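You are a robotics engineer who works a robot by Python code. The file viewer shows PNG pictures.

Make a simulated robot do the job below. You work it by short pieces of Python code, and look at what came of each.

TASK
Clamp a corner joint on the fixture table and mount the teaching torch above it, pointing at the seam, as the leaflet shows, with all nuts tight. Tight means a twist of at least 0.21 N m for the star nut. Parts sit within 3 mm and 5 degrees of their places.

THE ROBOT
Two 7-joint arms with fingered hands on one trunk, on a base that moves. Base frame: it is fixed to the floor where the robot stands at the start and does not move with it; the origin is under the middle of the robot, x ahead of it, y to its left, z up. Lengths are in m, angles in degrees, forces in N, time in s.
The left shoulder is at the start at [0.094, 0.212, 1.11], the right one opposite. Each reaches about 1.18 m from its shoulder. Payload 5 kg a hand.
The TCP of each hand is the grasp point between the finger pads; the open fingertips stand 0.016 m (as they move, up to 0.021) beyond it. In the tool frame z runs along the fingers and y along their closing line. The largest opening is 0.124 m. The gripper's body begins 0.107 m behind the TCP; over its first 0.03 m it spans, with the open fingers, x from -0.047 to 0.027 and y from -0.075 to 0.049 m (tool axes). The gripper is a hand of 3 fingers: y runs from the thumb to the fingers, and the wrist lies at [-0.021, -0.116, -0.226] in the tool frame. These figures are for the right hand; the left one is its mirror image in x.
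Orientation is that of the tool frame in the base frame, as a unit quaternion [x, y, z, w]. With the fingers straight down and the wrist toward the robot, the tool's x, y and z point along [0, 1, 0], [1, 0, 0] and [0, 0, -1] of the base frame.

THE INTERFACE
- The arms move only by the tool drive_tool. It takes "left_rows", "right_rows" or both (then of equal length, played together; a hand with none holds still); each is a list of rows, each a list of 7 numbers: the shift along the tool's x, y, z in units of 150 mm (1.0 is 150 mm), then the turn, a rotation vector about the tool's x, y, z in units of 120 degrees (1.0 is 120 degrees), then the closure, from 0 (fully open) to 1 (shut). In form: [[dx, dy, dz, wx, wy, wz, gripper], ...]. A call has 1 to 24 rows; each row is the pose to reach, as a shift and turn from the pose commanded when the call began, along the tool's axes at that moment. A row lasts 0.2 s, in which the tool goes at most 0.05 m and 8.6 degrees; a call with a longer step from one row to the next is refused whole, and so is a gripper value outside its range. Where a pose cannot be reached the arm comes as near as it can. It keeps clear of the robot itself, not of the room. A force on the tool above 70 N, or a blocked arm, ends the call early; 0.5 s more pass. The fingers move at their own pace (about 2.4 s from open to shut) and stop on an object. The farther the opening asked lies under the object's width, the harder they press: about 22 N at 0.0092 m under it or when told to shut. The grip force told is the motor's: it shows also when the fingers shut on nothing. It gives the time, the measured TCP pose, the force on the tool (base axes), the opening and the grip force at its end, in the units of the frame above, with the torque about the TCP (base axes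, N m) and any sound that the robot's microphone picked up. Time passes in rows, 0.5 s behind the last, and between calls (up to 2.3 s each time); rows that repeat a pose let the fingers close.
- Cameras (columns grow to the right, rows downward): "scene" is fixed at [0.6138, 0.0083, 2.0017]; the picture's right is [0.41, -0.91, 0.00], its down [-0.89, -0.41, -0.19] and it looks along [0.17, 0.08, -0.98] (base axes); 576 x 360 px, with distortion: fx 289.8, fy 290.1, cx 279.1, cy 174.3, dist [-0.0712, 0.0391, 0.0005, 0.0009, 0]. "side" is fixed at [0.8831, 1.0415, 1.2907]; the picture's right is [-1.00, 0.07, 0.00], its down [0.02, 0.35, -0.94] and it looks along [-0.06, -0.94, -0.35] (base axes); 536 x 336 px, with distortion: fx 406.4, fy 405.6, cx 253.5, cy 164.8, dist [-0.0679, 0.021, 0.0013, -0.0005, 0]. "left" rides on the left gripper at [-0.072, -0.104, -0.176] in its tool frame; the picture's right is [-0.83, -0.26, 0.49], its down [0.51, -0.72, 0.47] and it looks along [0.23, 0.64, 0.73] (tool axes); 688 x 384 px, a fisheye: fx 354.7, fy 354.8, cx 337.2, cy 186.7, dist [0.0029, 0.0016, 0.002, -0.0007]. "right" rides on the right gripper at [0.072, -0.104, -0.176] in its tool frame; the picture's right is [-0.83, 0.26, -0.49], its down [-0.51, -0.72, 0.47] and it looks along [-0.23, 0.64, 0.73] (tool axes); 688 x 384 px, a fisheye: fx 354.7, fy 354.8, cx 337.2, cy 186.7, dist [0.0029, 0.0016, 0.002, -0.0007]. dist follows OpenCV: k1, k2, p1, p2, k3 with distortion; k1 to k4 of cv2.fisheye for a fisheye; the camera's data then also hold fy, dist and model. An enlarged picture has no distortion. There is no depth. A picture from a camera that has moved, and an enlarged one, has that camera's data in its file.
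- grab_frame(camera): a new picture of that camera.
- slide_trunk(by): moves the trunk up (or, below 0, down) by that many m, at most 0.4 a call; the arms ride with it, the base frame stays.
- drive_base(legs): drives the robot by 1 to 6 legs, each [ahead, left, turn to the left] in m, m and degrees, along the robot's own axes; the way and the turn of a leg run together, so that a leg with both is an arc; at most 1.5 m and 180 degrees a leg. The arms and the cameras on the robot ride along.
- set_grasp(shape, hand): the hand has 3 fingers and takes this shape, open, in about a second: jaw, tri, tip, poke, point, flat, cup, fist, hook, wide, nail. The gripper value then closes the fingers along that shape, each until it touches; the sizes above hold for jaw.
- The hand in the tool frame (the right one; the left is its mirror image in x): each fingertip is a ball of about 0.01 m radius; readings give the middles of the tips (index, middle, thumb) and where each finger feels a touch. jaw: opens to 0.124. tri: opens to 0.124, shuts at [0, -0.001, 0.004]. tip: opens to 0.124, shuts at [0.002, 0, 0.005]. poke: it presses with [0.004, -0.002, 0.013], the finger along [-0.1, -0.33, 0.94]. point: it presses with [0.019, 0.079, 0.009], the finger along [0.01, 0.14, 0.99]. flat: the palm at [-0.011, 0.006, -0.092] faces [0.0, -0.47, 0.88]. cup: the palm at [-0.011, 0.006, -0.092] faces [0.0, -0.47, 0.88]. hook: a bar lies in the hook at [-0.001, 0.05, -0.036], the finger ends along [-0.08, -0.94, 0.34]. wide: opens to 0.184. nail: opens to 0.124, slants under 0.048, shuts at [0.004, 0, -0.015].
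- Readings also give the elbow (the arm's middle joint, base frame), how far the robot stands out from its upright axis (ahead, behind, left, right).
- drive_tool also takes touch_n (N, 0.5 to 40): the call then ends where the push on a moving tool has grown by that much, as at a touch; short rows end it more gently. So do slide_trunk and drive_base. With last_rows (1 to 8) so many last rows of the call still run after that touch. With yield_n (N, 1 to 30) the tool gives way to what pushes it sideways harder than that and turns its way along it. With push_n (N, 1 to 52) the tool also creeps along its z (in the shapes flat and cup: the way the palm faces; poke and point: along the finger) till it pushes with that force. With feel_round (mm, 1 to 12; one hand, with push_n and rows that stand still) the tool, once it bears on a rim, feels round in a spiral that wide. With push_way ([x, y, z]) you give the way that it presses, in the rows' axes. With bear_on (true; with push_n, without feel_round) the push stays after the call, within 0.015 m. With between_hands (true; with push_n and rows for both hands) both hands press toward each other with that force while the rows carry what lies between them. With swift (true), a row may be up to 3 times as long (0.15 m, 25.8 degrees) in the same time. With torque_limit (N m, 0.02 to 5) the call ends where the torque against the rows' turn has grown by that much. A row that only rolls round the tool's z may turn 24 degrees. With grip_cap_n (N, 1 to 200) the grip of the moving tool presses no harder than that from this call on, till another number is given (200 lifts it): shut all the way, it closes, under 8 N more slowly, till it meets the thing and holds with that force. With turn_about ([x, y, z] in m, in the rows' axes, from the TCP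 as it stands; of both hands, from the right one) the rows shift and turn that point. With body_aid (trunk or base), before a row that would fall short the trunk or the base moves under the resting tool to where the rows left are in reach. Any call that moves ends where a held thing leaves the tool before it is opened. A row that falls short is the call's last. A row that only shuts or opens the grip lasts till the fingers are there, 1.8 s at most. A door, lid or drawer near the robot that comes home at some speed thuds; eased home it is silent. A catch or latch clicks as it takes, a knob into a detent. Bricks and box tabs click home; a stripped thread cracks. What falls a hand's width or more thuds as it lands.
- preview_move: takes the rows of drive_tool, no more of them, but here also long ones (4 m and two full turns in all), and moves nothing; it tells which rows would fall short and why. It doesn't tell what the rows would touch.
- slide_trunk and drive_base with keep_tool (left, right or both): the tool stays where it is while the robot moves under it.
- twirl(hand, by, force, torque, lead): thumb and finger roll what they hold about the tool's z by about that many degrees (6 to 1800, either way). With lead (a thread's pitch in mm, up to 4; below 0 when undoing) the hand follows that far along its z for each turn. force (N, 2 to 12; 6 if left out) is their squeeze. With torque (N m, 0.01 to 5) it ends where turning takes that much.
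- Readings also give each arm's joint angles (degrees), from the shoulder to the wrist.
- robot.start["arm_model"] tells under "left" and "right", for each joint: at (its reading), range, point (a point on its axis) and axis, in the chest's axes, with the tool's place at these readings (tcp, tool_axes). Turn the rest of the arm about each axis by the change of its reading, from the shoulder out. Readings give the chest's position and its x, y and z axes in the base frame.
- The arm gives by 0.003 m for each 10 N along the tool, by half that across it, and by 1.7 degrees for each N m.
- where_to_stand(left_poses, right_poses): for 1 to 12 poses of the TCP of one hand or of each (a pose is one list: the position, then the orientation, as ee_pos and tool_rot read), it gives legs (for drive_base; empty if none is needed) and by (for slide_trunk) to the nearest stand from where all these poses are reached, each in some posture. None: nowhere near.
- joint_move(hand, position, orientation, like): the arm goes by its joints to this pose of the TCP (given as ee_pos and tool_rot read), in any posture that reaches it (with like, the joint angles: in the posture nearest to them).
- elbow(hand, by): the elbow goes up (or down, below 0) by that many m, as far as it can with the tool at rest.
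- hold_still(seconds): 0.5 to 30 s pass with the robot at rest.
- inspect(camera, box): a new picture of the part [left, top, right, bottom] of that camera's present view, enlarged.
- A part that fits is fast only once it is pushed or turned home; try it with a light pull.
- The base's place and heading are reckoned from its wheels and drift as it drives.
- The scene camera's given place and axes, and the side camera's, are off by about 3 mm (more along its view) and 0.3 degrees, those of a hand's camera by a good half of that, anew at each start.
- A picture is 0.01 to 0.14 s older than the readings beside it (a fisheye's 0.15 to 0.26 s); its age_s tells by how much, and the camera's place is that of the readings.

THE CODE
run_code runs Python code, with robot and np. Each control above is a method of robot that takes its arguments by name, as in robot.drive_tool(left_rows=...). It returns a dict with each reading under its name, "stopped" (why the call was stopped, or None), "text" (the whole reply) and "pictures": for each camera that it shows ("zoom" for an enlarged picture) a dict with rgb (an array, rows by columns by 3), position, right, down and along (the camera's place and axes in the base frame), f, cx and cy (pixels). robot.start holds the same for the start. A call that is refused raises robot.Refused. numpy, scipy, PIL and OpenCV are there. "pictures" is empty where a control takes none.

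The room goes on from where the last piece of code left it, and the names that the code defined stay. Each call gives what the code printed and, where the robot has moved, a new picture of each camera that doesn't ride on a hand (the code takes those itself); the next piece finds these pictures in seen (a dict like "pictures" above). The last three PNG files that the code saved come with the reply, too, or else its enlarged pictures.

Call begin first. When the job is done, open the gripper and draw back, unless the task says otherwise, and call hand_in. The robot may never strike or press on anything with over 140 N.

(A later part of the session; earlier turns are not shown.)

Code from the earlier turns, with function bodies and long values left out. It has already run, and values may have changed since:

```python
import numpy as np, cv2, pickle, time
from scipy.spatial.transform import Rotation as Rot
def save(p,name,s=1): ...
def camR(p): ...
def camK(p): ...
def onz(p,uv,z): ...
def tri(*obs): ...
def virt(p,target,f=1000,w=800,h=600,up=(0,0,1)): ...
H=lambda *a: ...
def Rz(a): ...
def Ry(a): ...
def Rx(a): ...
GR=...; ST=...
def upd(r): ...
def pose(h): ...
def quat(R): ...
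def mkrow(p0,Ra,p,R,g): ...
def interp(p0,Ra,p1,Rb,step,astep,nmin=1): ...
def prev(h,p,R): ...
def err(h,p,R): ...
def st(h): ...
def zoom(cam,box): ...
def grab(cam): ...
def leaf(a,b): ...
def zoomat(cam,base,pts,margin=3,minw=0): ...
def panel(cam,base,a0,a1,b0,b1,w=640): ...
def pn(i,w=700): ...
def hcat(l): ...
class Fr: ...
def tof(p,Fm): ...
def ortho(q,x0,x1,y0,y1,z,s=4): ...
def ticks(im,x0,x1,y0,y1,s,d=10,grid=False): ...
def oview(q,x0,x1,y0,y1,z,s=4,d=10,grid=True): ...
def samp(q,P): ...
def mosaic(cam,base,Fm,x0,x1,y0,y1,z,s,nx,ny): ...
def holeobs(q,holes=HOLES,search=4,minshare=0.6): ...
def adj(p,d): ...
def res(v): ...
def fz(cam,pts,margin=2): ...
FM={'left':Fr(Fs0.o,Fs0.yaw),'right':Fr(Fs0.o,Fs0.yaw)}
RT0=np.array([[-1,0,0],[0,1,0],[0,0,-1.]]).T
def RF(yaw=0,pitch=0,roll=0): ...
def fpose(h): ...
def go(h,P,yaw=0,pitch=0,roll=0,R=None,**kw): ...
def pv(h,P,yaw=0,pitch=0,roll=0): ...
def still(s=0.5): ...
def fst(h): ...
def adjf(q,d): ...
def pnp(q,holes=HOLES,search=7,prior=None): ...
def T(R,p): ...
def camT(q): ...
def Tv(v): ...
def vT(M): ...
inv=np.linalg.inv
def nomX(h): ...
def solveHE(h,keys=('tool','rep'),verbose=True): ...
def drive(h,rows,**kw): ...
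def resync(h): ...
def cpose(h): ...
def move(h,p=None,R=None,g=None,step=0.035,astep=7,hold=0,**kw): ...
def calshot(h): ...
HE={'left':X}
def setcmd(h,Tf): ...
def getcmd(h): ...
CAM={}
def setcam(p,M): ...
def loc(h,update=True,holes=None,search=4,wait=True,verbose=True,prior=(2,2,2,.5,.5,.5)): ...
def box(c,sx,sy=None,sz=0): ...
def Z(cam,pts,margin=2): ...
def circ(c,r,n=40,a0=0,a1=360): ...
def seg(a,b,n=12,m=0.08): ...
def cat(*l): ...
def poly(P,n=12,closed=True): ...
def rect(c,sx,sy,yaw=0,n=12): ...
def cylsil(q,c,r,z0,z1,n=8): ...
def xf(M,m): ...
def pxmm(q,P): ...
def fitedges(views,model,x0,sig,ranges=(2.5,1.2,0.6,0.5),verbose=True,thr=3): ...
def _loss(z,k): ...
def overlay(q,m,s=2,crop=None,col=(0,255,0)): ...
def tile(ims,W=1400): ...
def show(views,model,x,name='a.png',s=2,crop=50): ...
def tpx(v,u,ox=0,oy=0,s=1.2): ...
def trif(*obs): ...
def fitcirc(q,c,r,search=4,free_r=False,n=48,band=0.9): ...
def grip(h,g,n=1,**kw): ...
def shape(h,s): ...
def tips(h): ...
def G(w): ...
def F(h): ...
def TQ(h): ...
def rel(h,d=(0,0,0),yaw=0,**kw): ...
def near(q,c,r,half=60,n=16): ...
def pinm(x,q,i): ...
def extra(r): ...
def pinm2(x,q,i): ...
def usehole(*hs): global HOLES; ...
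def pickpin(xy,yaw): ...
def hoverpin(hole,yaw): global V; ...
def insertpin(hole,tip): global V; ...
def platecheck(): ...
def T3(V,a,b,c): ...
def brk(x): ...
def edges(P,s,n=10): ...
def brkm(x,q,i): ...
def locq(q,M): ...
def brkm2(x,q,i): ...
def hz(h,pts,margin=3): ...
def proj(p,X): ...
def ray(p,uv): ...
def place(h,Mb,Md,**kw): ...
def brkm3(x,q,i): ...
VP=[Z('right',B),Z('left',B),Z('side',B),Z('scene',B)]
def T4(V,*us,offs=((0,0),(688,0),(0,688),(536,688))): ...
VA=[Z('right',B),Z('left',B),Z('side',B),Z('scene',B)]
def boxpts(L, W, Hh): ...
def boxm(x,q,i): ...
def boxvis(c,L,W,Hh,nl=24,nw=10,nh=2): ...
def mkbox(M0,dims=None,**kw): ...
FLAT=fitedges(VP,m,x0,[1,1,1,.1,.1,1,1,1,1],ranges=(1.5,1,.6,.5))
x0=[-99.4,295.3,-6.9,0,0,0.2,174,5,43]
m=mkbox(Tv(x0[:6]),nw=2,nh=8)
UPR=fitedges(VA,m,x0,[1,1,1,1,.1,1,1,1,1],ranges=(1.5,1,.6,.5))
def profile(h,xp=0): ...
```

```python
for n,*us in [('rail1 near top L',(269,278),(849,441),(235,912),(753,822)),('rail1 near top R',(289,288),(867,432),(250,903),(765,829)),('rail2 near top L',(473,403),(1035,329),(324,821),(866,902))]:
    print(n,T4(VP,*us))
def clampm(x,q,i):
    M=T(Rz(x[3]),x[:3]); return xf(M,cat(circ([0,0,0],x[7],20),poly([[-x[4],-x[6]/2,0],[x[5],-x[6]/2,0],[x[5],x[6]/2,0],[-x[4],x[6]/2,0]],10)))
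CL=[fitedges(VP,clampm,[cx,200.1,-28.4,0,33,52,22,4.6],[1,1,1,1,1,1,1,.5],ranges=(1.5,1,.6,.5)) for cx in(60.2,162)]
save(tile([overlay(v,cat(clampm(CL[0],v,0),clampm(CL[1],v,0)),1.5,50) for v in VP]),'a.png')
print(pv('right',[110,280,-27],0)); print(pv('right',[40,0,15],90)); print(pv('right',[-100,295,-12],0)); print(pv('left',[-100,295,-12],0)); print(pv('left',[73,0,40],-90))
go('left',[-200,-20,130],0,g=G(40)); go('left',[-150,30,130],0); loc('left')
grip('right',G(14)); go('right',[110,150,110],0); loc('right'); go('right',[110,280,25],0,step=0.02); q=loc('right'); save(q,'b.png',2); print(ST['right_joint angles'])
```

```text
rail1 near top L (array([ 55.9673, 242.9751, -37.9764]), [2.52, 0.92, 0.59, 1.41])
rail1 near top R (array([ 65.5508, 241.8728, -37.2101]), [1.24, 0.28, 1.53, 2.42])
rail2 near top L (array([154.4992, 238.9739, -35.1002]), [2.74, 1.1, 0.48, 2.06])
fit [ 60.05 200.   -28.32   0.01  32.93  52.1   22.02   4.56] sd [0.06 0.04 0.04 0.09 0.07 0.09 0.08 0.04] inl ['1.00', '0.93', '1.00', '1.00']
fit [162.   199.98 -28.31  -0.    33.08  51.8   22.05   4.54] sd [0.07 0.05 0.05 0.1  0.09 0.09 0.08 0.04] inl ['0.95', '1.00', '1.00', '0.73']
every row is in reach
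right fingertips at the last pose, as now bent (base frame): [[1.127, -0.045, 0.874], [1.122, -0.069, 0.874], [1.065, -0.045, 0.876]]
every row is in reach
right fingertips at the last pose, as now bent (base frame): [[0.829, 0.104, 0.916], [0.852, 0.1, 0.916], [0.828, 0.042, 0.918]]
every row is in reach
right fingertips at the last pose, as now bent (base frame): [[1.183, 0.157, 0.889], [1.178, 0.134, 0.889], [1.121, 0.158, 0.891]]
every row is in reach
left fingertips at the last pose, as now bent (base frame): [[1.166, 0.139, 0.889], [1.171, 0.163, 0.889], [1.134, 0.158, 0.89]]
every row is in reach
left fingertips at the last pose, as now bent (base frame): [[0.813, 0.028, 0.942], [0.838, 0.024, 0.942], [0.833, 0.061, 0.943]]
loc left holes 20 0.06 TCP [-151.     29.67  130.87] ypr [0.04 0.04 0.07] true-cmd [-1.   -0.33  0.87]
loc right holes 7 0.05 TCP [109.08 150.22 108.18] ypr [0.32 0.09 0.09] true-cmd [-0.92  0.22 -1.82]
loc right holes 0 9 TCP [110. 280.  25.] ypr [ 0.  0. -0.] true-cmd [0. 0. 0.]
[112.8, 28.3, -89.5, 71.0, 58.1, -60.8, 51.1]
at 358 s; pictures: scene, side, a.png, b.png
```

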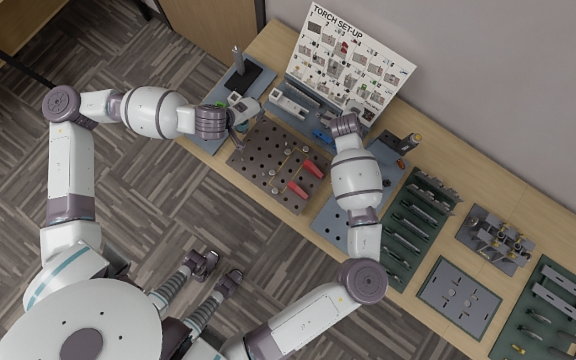

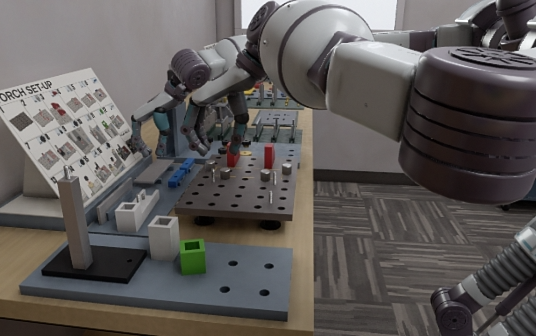

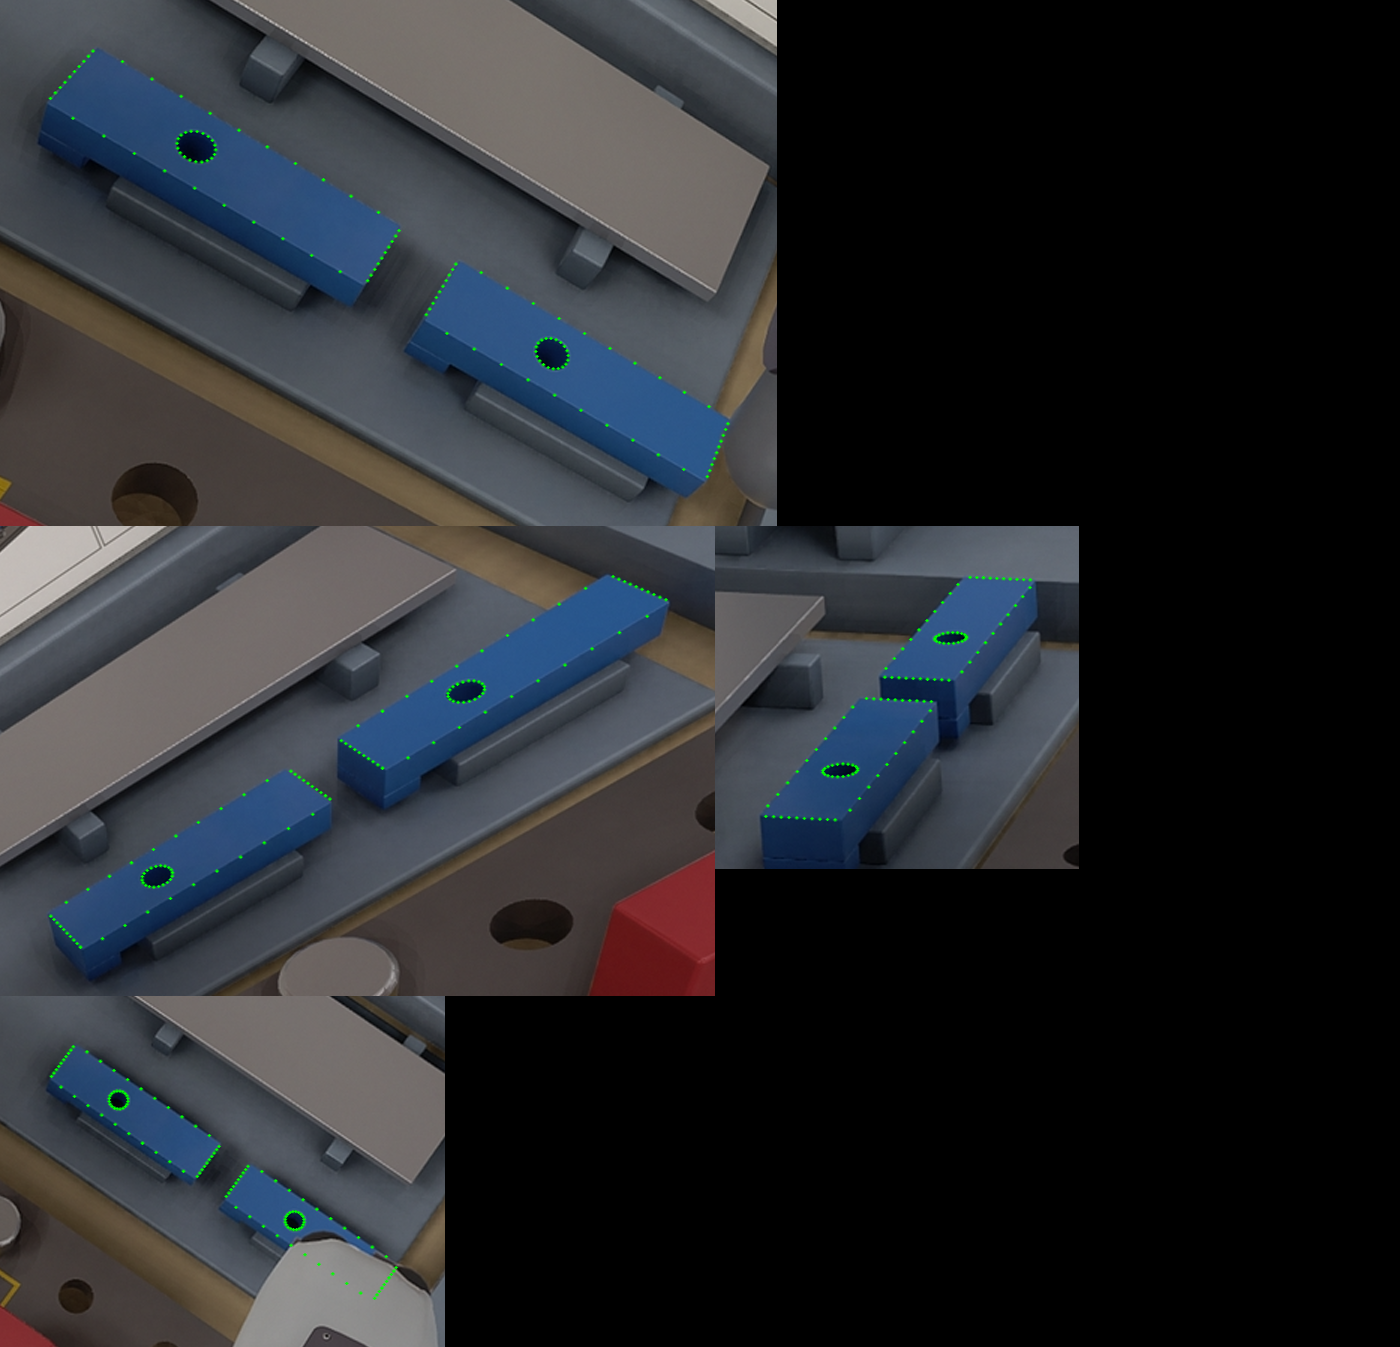

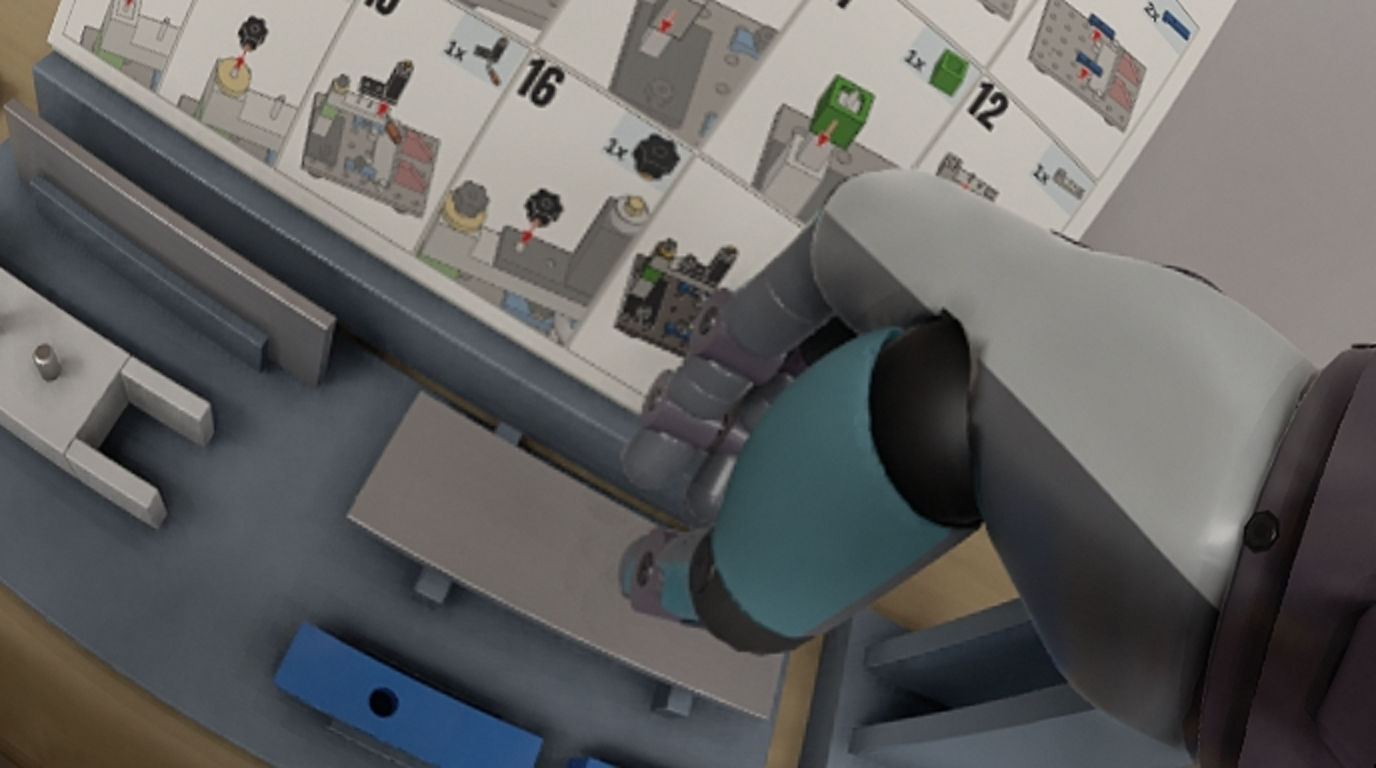

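```python
def loc2(h,mfun,update=True,wait=True):
    """camera pose from edges of known static things; mfun(q) gives (points,tangents) in the fixture frame"""
    if wait: still()
    p=grab(h); q=setcam(p,(getcmd(h) if update else T(*fpose(h)[::-1]))@HE[h]); m0=mfun(q); Tc=camT(q)@inv(HE[h])
    uv=proj(q,m0[0]); k=(uv[:,0]>4)&(uv[:,0]<684)&(uv[:,1]>4)&(uv[:,1]<380); m0=(m0[0][k],m0[1][k])
    W=Tc@T(np.eye(3),[0,-60,-120])
    mod=lambda x,q_,i: xf(W@Tv(x)@inv(W),m0)
    x=fitedges([q],mod,np.zeros(6),[1,1,1,.25,.25,.25],ranges=(3,2,1.2,.8),verbose=False)
    q=setcam(p,inv(W@Tv(x)@inv(W))@camT(q)); Tt=camT(q)@inv(HE[h]); d=Tt[:3,3]-getcmd(h)[:3,3]
    if update: setcmd(h,Tt)
    CAM[h]=(p,q,Tt); print('loc2',h,'TCP',np.round(Tt[:3,3],2),'ypr',np.round(Rot.from_matrix(Tt[:3,:3]@RT0.T).as_euler('ZXY',degrees=True),2),'true-cmd',np.round(d,2))
    return q,m0
def topm(x): return xf(Tv(x[:6]),rect([0,0,0],x[6],x[7],0,20))
def backm(q): return cat(clampm(CL[0],q,0),clampm(CL[1],q,0),mkbox(Tv(UPR[:6]),nw=2,nh=8)(UPR,q,0))
q,m0=loc2('right',lambda q:cat(backm(q),topm(FLAT))); save(overlay(q,m0,2),'a.png')
go('right',[110,279,-5],0,step=0.008)
r=go('right',[110,279,-20],0,step=0.0015,touch_n=2.5); fst('right'); print(ST.get('right_touch'))
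```

```text
loc2 right TCP [111.15 279.86  24.99] ypr [-0.12 -0.4  -0.11] true-cmd [ 1.15 -0.14 -0.01]
STOP stopped in row 10 (right hand): the force on the tool changed by as much as was asked; the commanded pose now lies on the row's line, as far along as the tool got
r t 362.4 P [111.6 278.4 -12.6] ypr [ 0.    0.02 -0.16] F [-0.2 -0.4 -0.5] T [-0.02 -0.   -0.02] w 0.0143 gf 0.0
[[0.0113, 0.0085, 0.0041], [-0.012, 0.0078, 0.0049], [0.0002, -0.0109, 0.0043]]
at 362 s; pictures: scene, side, a.png
```

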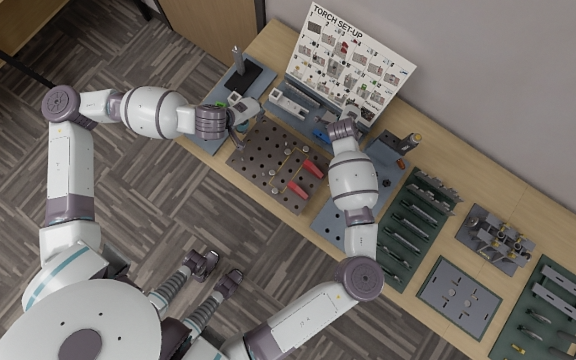

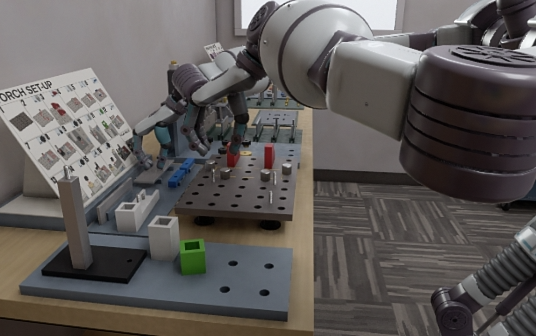

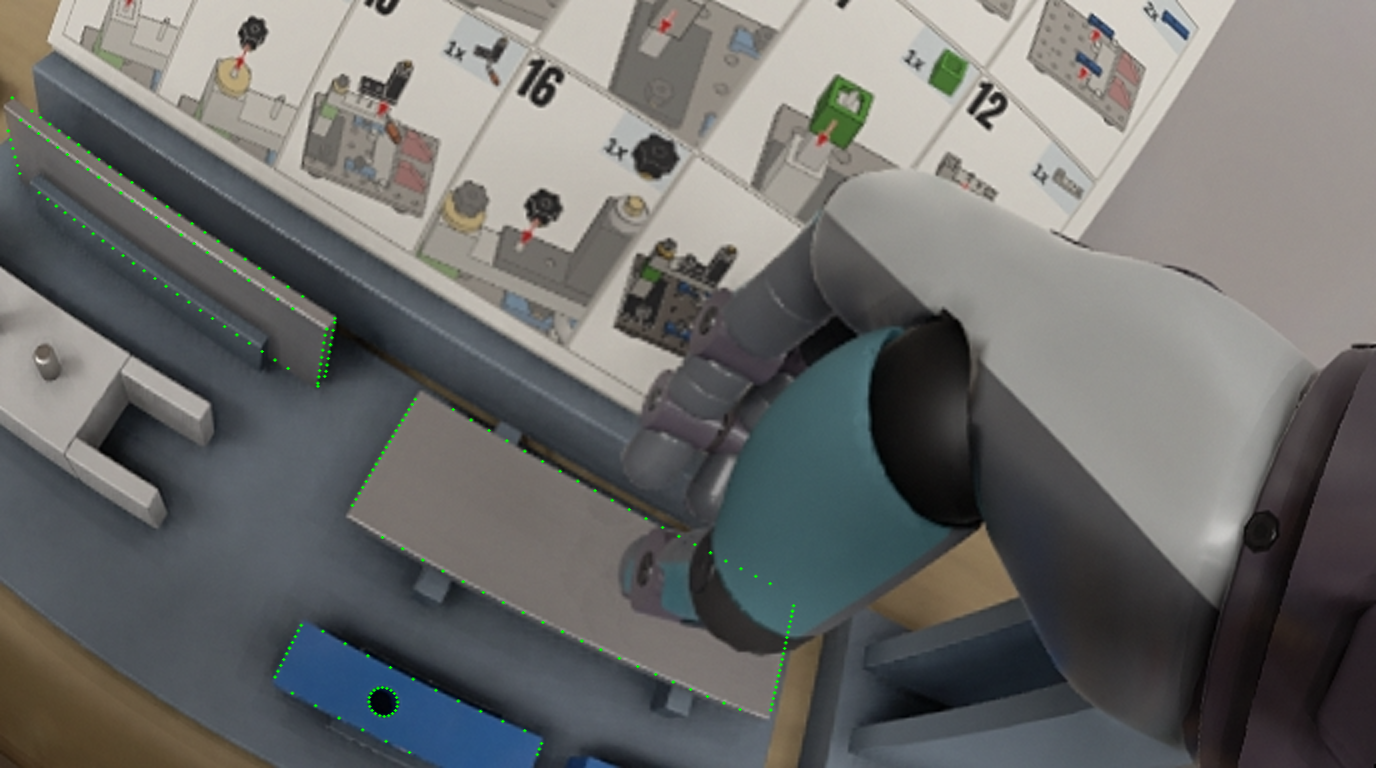

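```python
def upd(r):
    for h in('left','right'):
        if 'clock' in r:
            ST.pop(h+'_touch',None); ST.pop(h+'_mean force',None)
    for k,v in r.items():
        if k!='pictures': ST[k]=v
    return r
def drag(h,d,n=8,pn=6,pre=6):
    dt=getcmd(h)[:3,:3].T@np.array([d[0],d[1],0.])/150
    rows=[[0,0,0,0,0,0,GR[h]]]*pre+[[*map(float,dt*i/n),0,0,0,GR[h]] for i in range(1,n+1)]; rows+=[rows[-1]]*2
    r=drive(h,rows,push_n=pn); fst(h); print(r['stopped'],ST.get(h+'_touch')); return r
def flatfit(x0,name='a.png',cams=('left','side','right'),**kw):
    B=xf(Tv(x0[:6]),(box([0,0,0],92,34,8),np.zeros((8,3))))[0]; V=[Z(c,B) for c in cams]
    m=mkbox(Tv(x0[:6]),(173.8,56,5.4)); x=fitedges(V,m,x0[:6],kw.get('sig',[3,3,.5,.3,.3,2]),ranges=kw.get('ranges',(4,2.5,1.5,1,.6,.5))); show(V,m,x,name,s=1.3); return x
drag('right',[5,-9]); loc2('right',backm,update=False); loc('left')
x=flatfit([115,268.5,-30.3,0,0,0])
```

```text
r t 366.1 P [116.  270.  -13.8] ypr [-0.16  0.4   0.12] F [0.3 0.8 5.2] T [ 0.12  0.05 -0.04] w 0.0138 gf 0.0
None [[0.0094, 0.0184, 0.0156], None, None]
loc2 right TCP [116.59 270.24 -14.15] ypr [-0.23  0.54  0.08] true-cmd [ 0.59  0.23 -0.4 ]
loc left holes 20 0.06 TCP [-151.45   28.94  131.11] ypr [0.05 0.06 0.01] true-cmd [-0.45 -0.72  0.25]
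fit [114.56 273.16 -31.72  -0.1   -0.6   -0.56] sd [0.13 0.07 0.09 0.09 0.04 0.04] inl ['0.31', '0.49', '0.30']
at 367 s; pictures: scene, side, a.png
```

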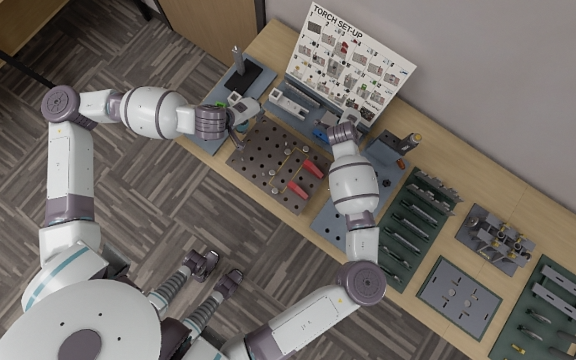

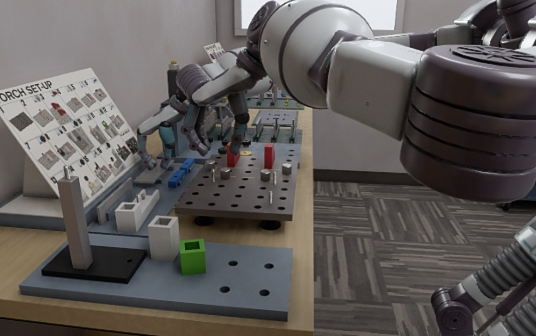

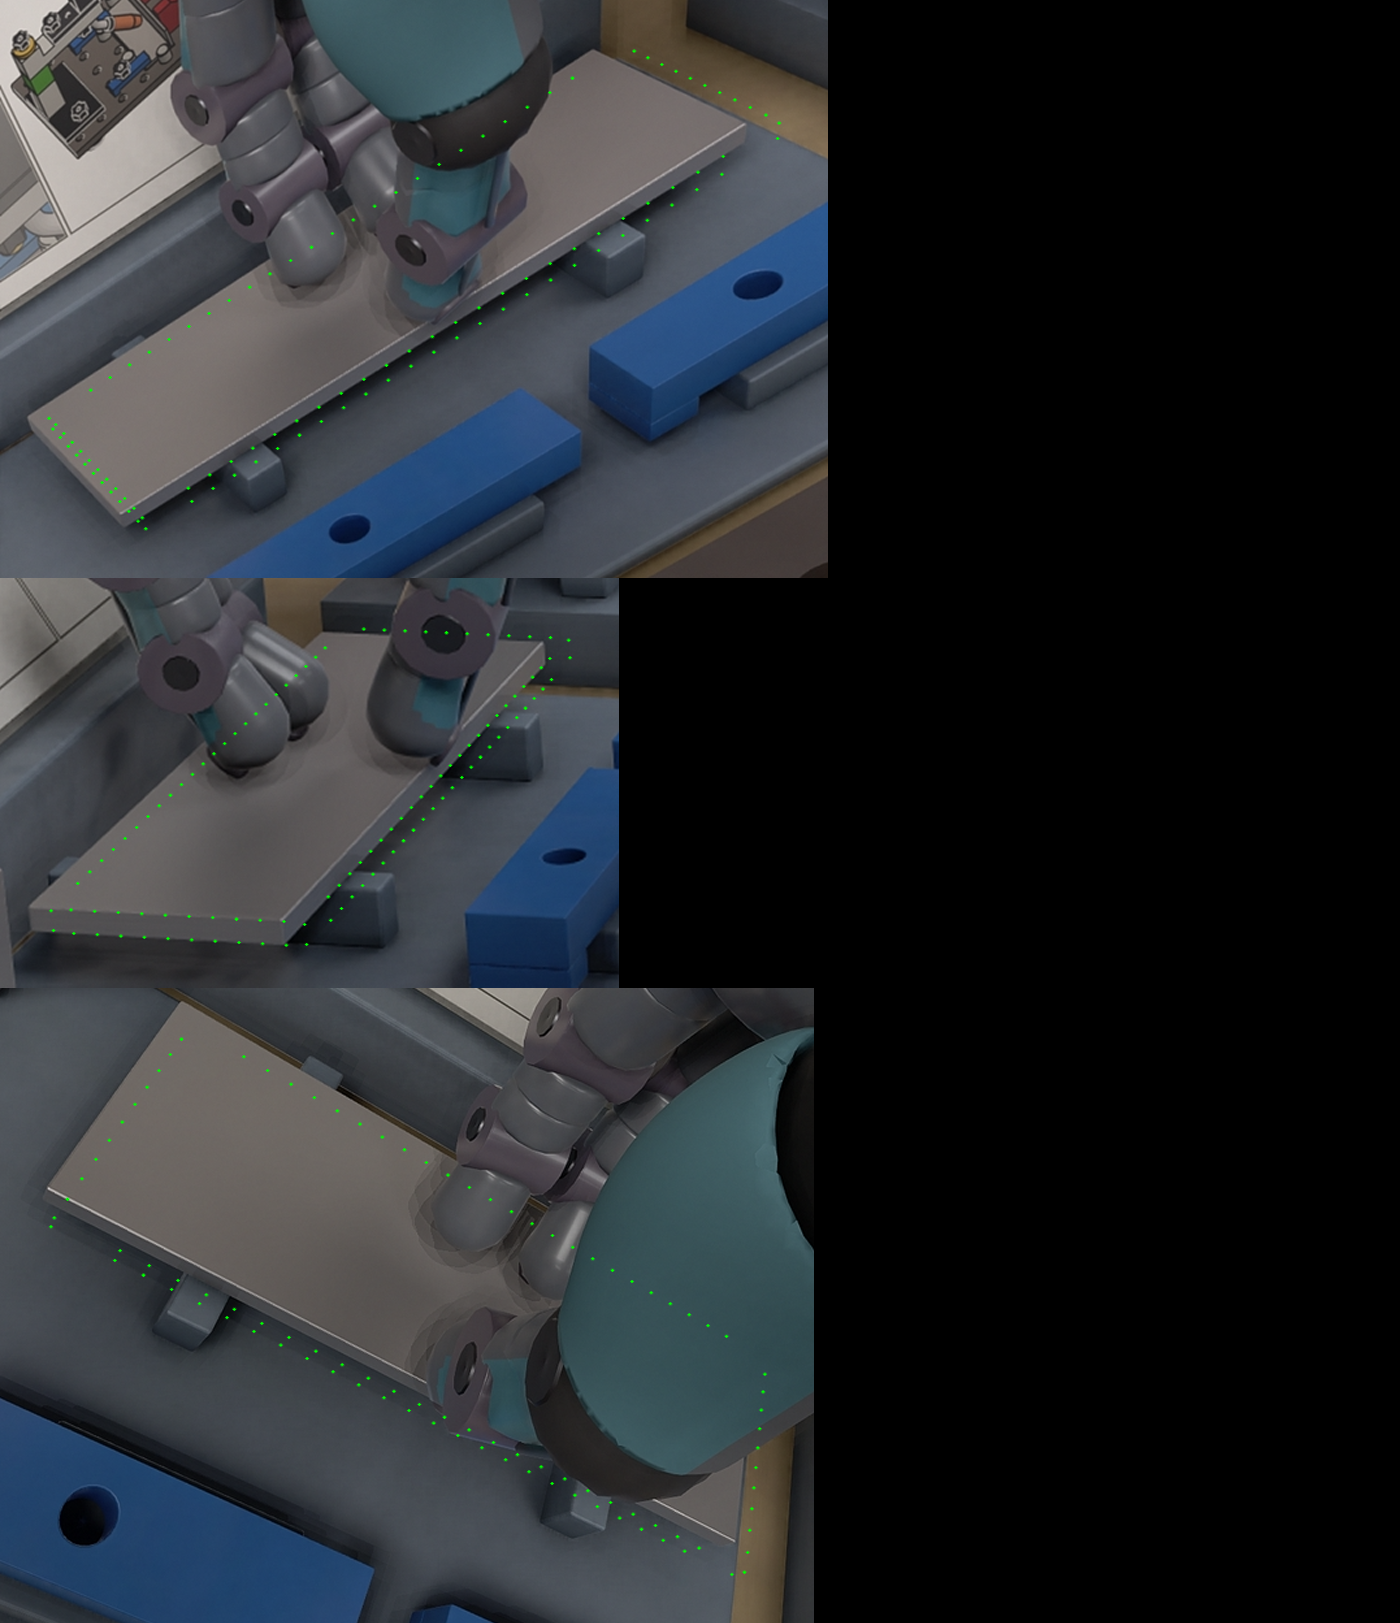

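```python
resync('right'); rel('right',[0,0,25],step=0.008); go('right',[110,220,80],0); 
x=flatfit([110,277,-30.3,0,0,0],ranges=(1.5,1,.6,.5),cams=('left','side'))
shape('right','poke'); print(tips('right'),ST['right_grip_width'])
print(pv('right',[114,316,-20],0,18))
go('right',[114,260,40],0,18); q,m0=loc2('right',lambda q:cat(backm(q),topm(FLAT))); save(overlay(q,m0,2),'a.png'); print(tips('right'),ST['right_joint angles'],FM['right'].f(ST['right_elbow']))
save(profile('right',4),'b.png',1.5)
```

```text
fit [109.94 277.43 -30.52   0.06  -0.11   0.02] sd [0.05 0.06 0.05 0.07 0.02 0.04] inl ['0.94', '0.38']
[[3.3, 7.5, 6.5], [-12.8, -3.6, -55.7], [13.9, -0.7, -46.8]] 0.0003
every row is in reach
right fingertips at the last pose, as now bent (base frame): [[1.14, -0.058, 0.881], [1.107, -0.068, 0.936], [1.118, -0.043, 0.929]]
loc2 right TCP [114.07 260.49  36.89] ypr [ 0.17 17.65  0.06] true-cmd [ 0.07  0.49 -3.11]
[[4.2, 1.9, 4.3], [-13.4, -3.9, -56.7], [9.2, -4.0, -50.6]] [108.8, 35.8, -89.5, 87.6, 32.2, -56.0, 70.3] [ 459.8771 -215.4692  260.545 ]
at 373 s; pictures: scene, side, a.png, b.png
```

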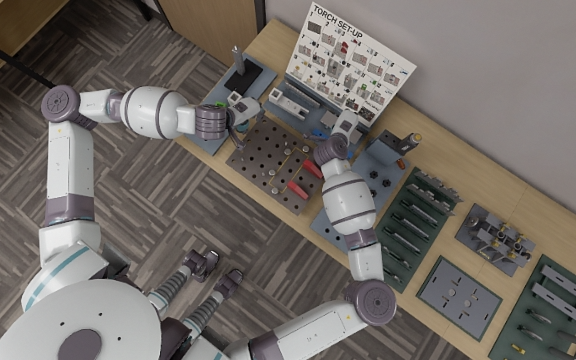

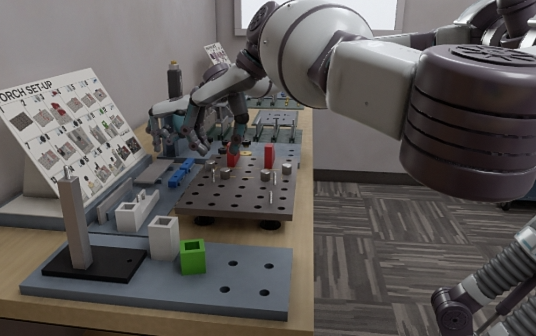

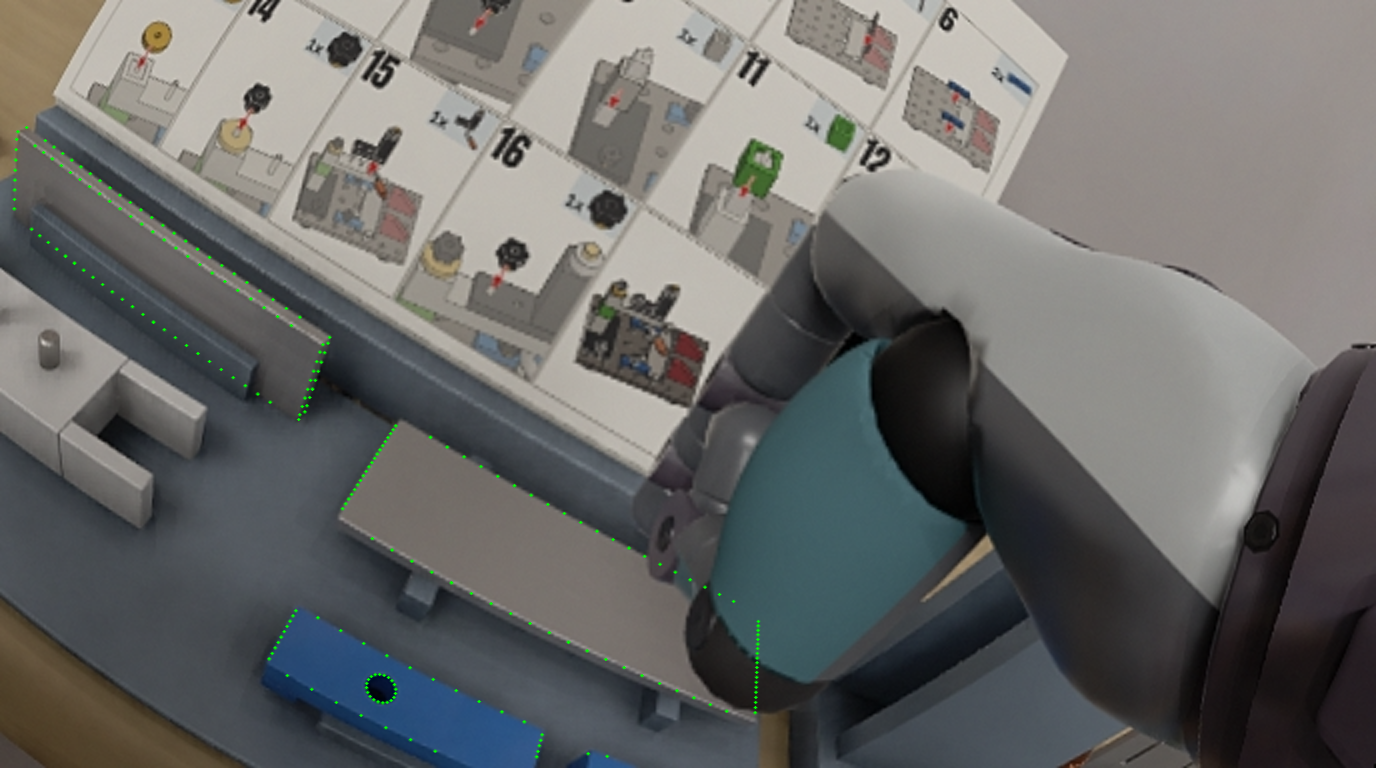

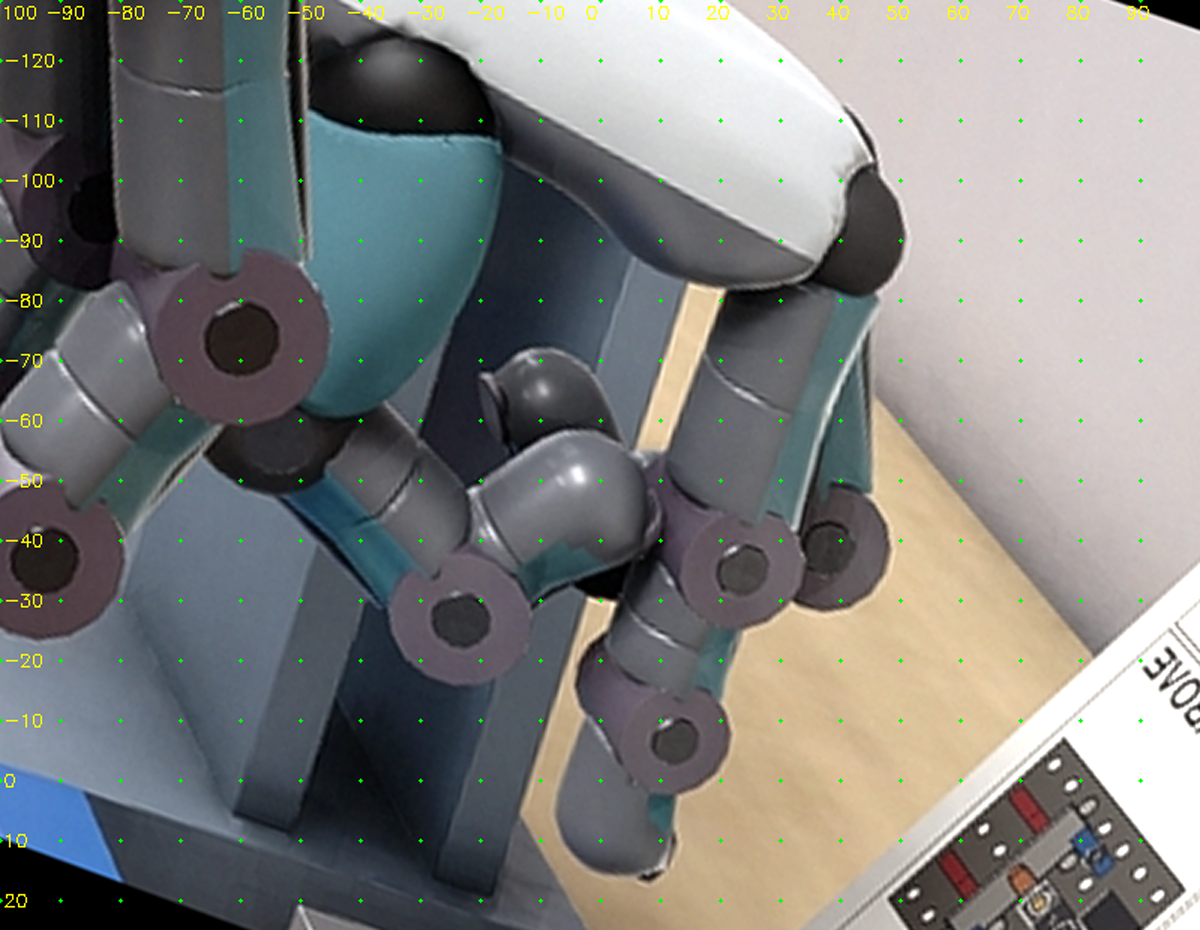

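```python
def tipgo(P,**kw):
    R=RF(0,18); return go('right',np.array(P,float)-R@np.array([4,1.9,4.5]),R=R,**kw)
tipgo([110,312,10],step=0.015); loc2('right',lambda q:cat(backm(q),topm(FLAT))); tipgo([110,313.2,-10],step=0.006)
r=tipgo([110,313.2,-24.5],step=0.0015,touch_n=2.5); still(); fst('right'); print(ST.get('right_touch'),tips('right'))
loc2('right',lambda q:cat(backm(q),topm(FLAT)),update=False)
B=box([110,310,-20],30,30,25); save(tile([overlay(Z(c,B),None,1.2) for c in('side','left')]),'a.png')
```

```text
loc2 right TCP [113.26 309.17  12.39] ypr [-0.08 18.09  0.13] true-cmd [-0.74  0.37 -1.3 ]
r t 378.7 P [115.1 309.5 -19.1] ypr [-0.15 18.32  0.03] F [ 0.4 -0.8  0.6] T [ 0.01  0.05 -0.02] w 0.0003 gf 0.0
None [[4.2, 1.9, 4.3], [-13.4, -3.9, -56.7], [9.2, -4.0, -50.6]]
loc2 right TCP [115.03 310.03 -20.29] ypr [-0.1  18.13  0.14] true-cmd [1.03 0.03 0.52]
at 379 s; pictures: scene, side, a.png
```

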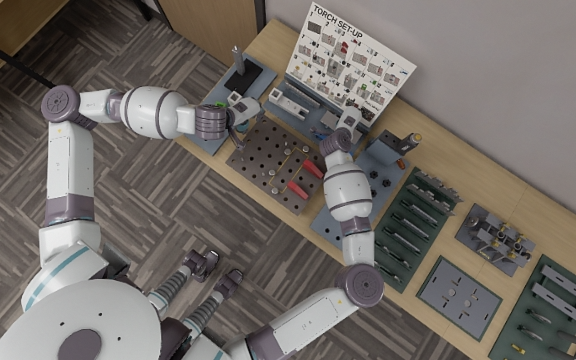

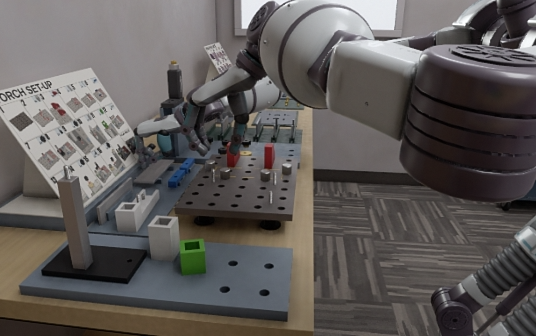

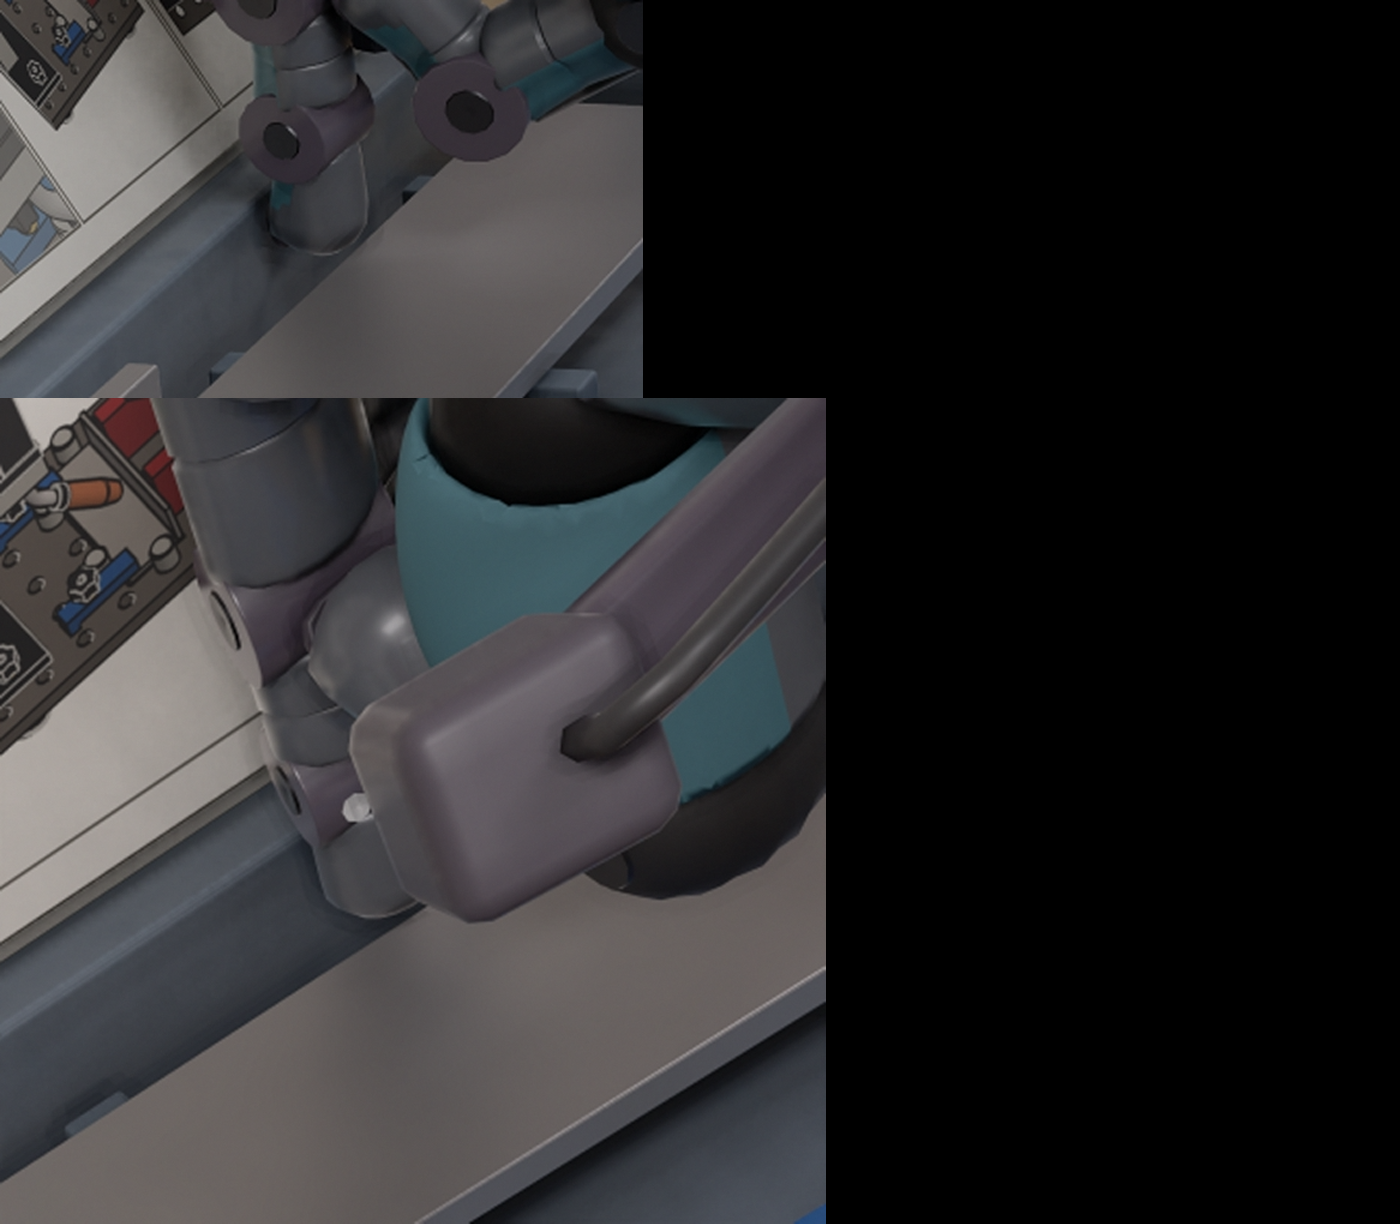

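```python
r=tipgo([109.5,309,-26],step=0.001,touch_n=8); fst('right'); print(ST.get('right_touch'))
r=tipgo([109.5,311.5,-27],step=0.001); r=tipgo([109.5,311.5,-31.5],step=0.0015,touch_n=4); fst('right')
r=tipgo([109.5,298,-31.5],step=0.001,touch_n=8); fst('right'); print(ST.get('right_touch'))
loc2('right',backm,update=False)
x=flatfit([110,260.7,-30.3,0,0,0],cams=('right','side','left'))
```

```text
r t 380.7 P [115.3 307.7 -21.8] ypr [-0.15 18.32  0.03] F [0.8 2.7 1.4] T [0.02 0.   0.  ] w 0.0003 gf 0.0
[[0.0044, -0.0037, 0.0083], None, None]
r t 382.5 P [114.4 309.8 -27.6] ypr [-0.15 18.32  0.03] F [-0.5  1.3  0.3] T [ 0.02  0.01 -0.01] w 0.0003 gf 0.0
r t 385.9 P [114.3 294.9 -27.7] ypr [-0.15 18.32  0.03] F [-0.5  0.7  0.2] T [-0.02  0.01 -0.01] w 0.0003 gf 0.1
[[0.0036, -0.0072, 0.0008], None, None]
loc2 right TCP [114.21 294.84 -27.82] ypr [-0.14 18.3   0.06] true-cmd [ 0.71  0.04 -0.02]
fit [109.66 261.07 -30.47  -0.13  -0.07   1.01] sd [0.04 0.04 0.04 0.07 0.03 0.03] inl ['0.85', '0.82', '0.80']
at 386 s; pictures: scene, side, a.png
```

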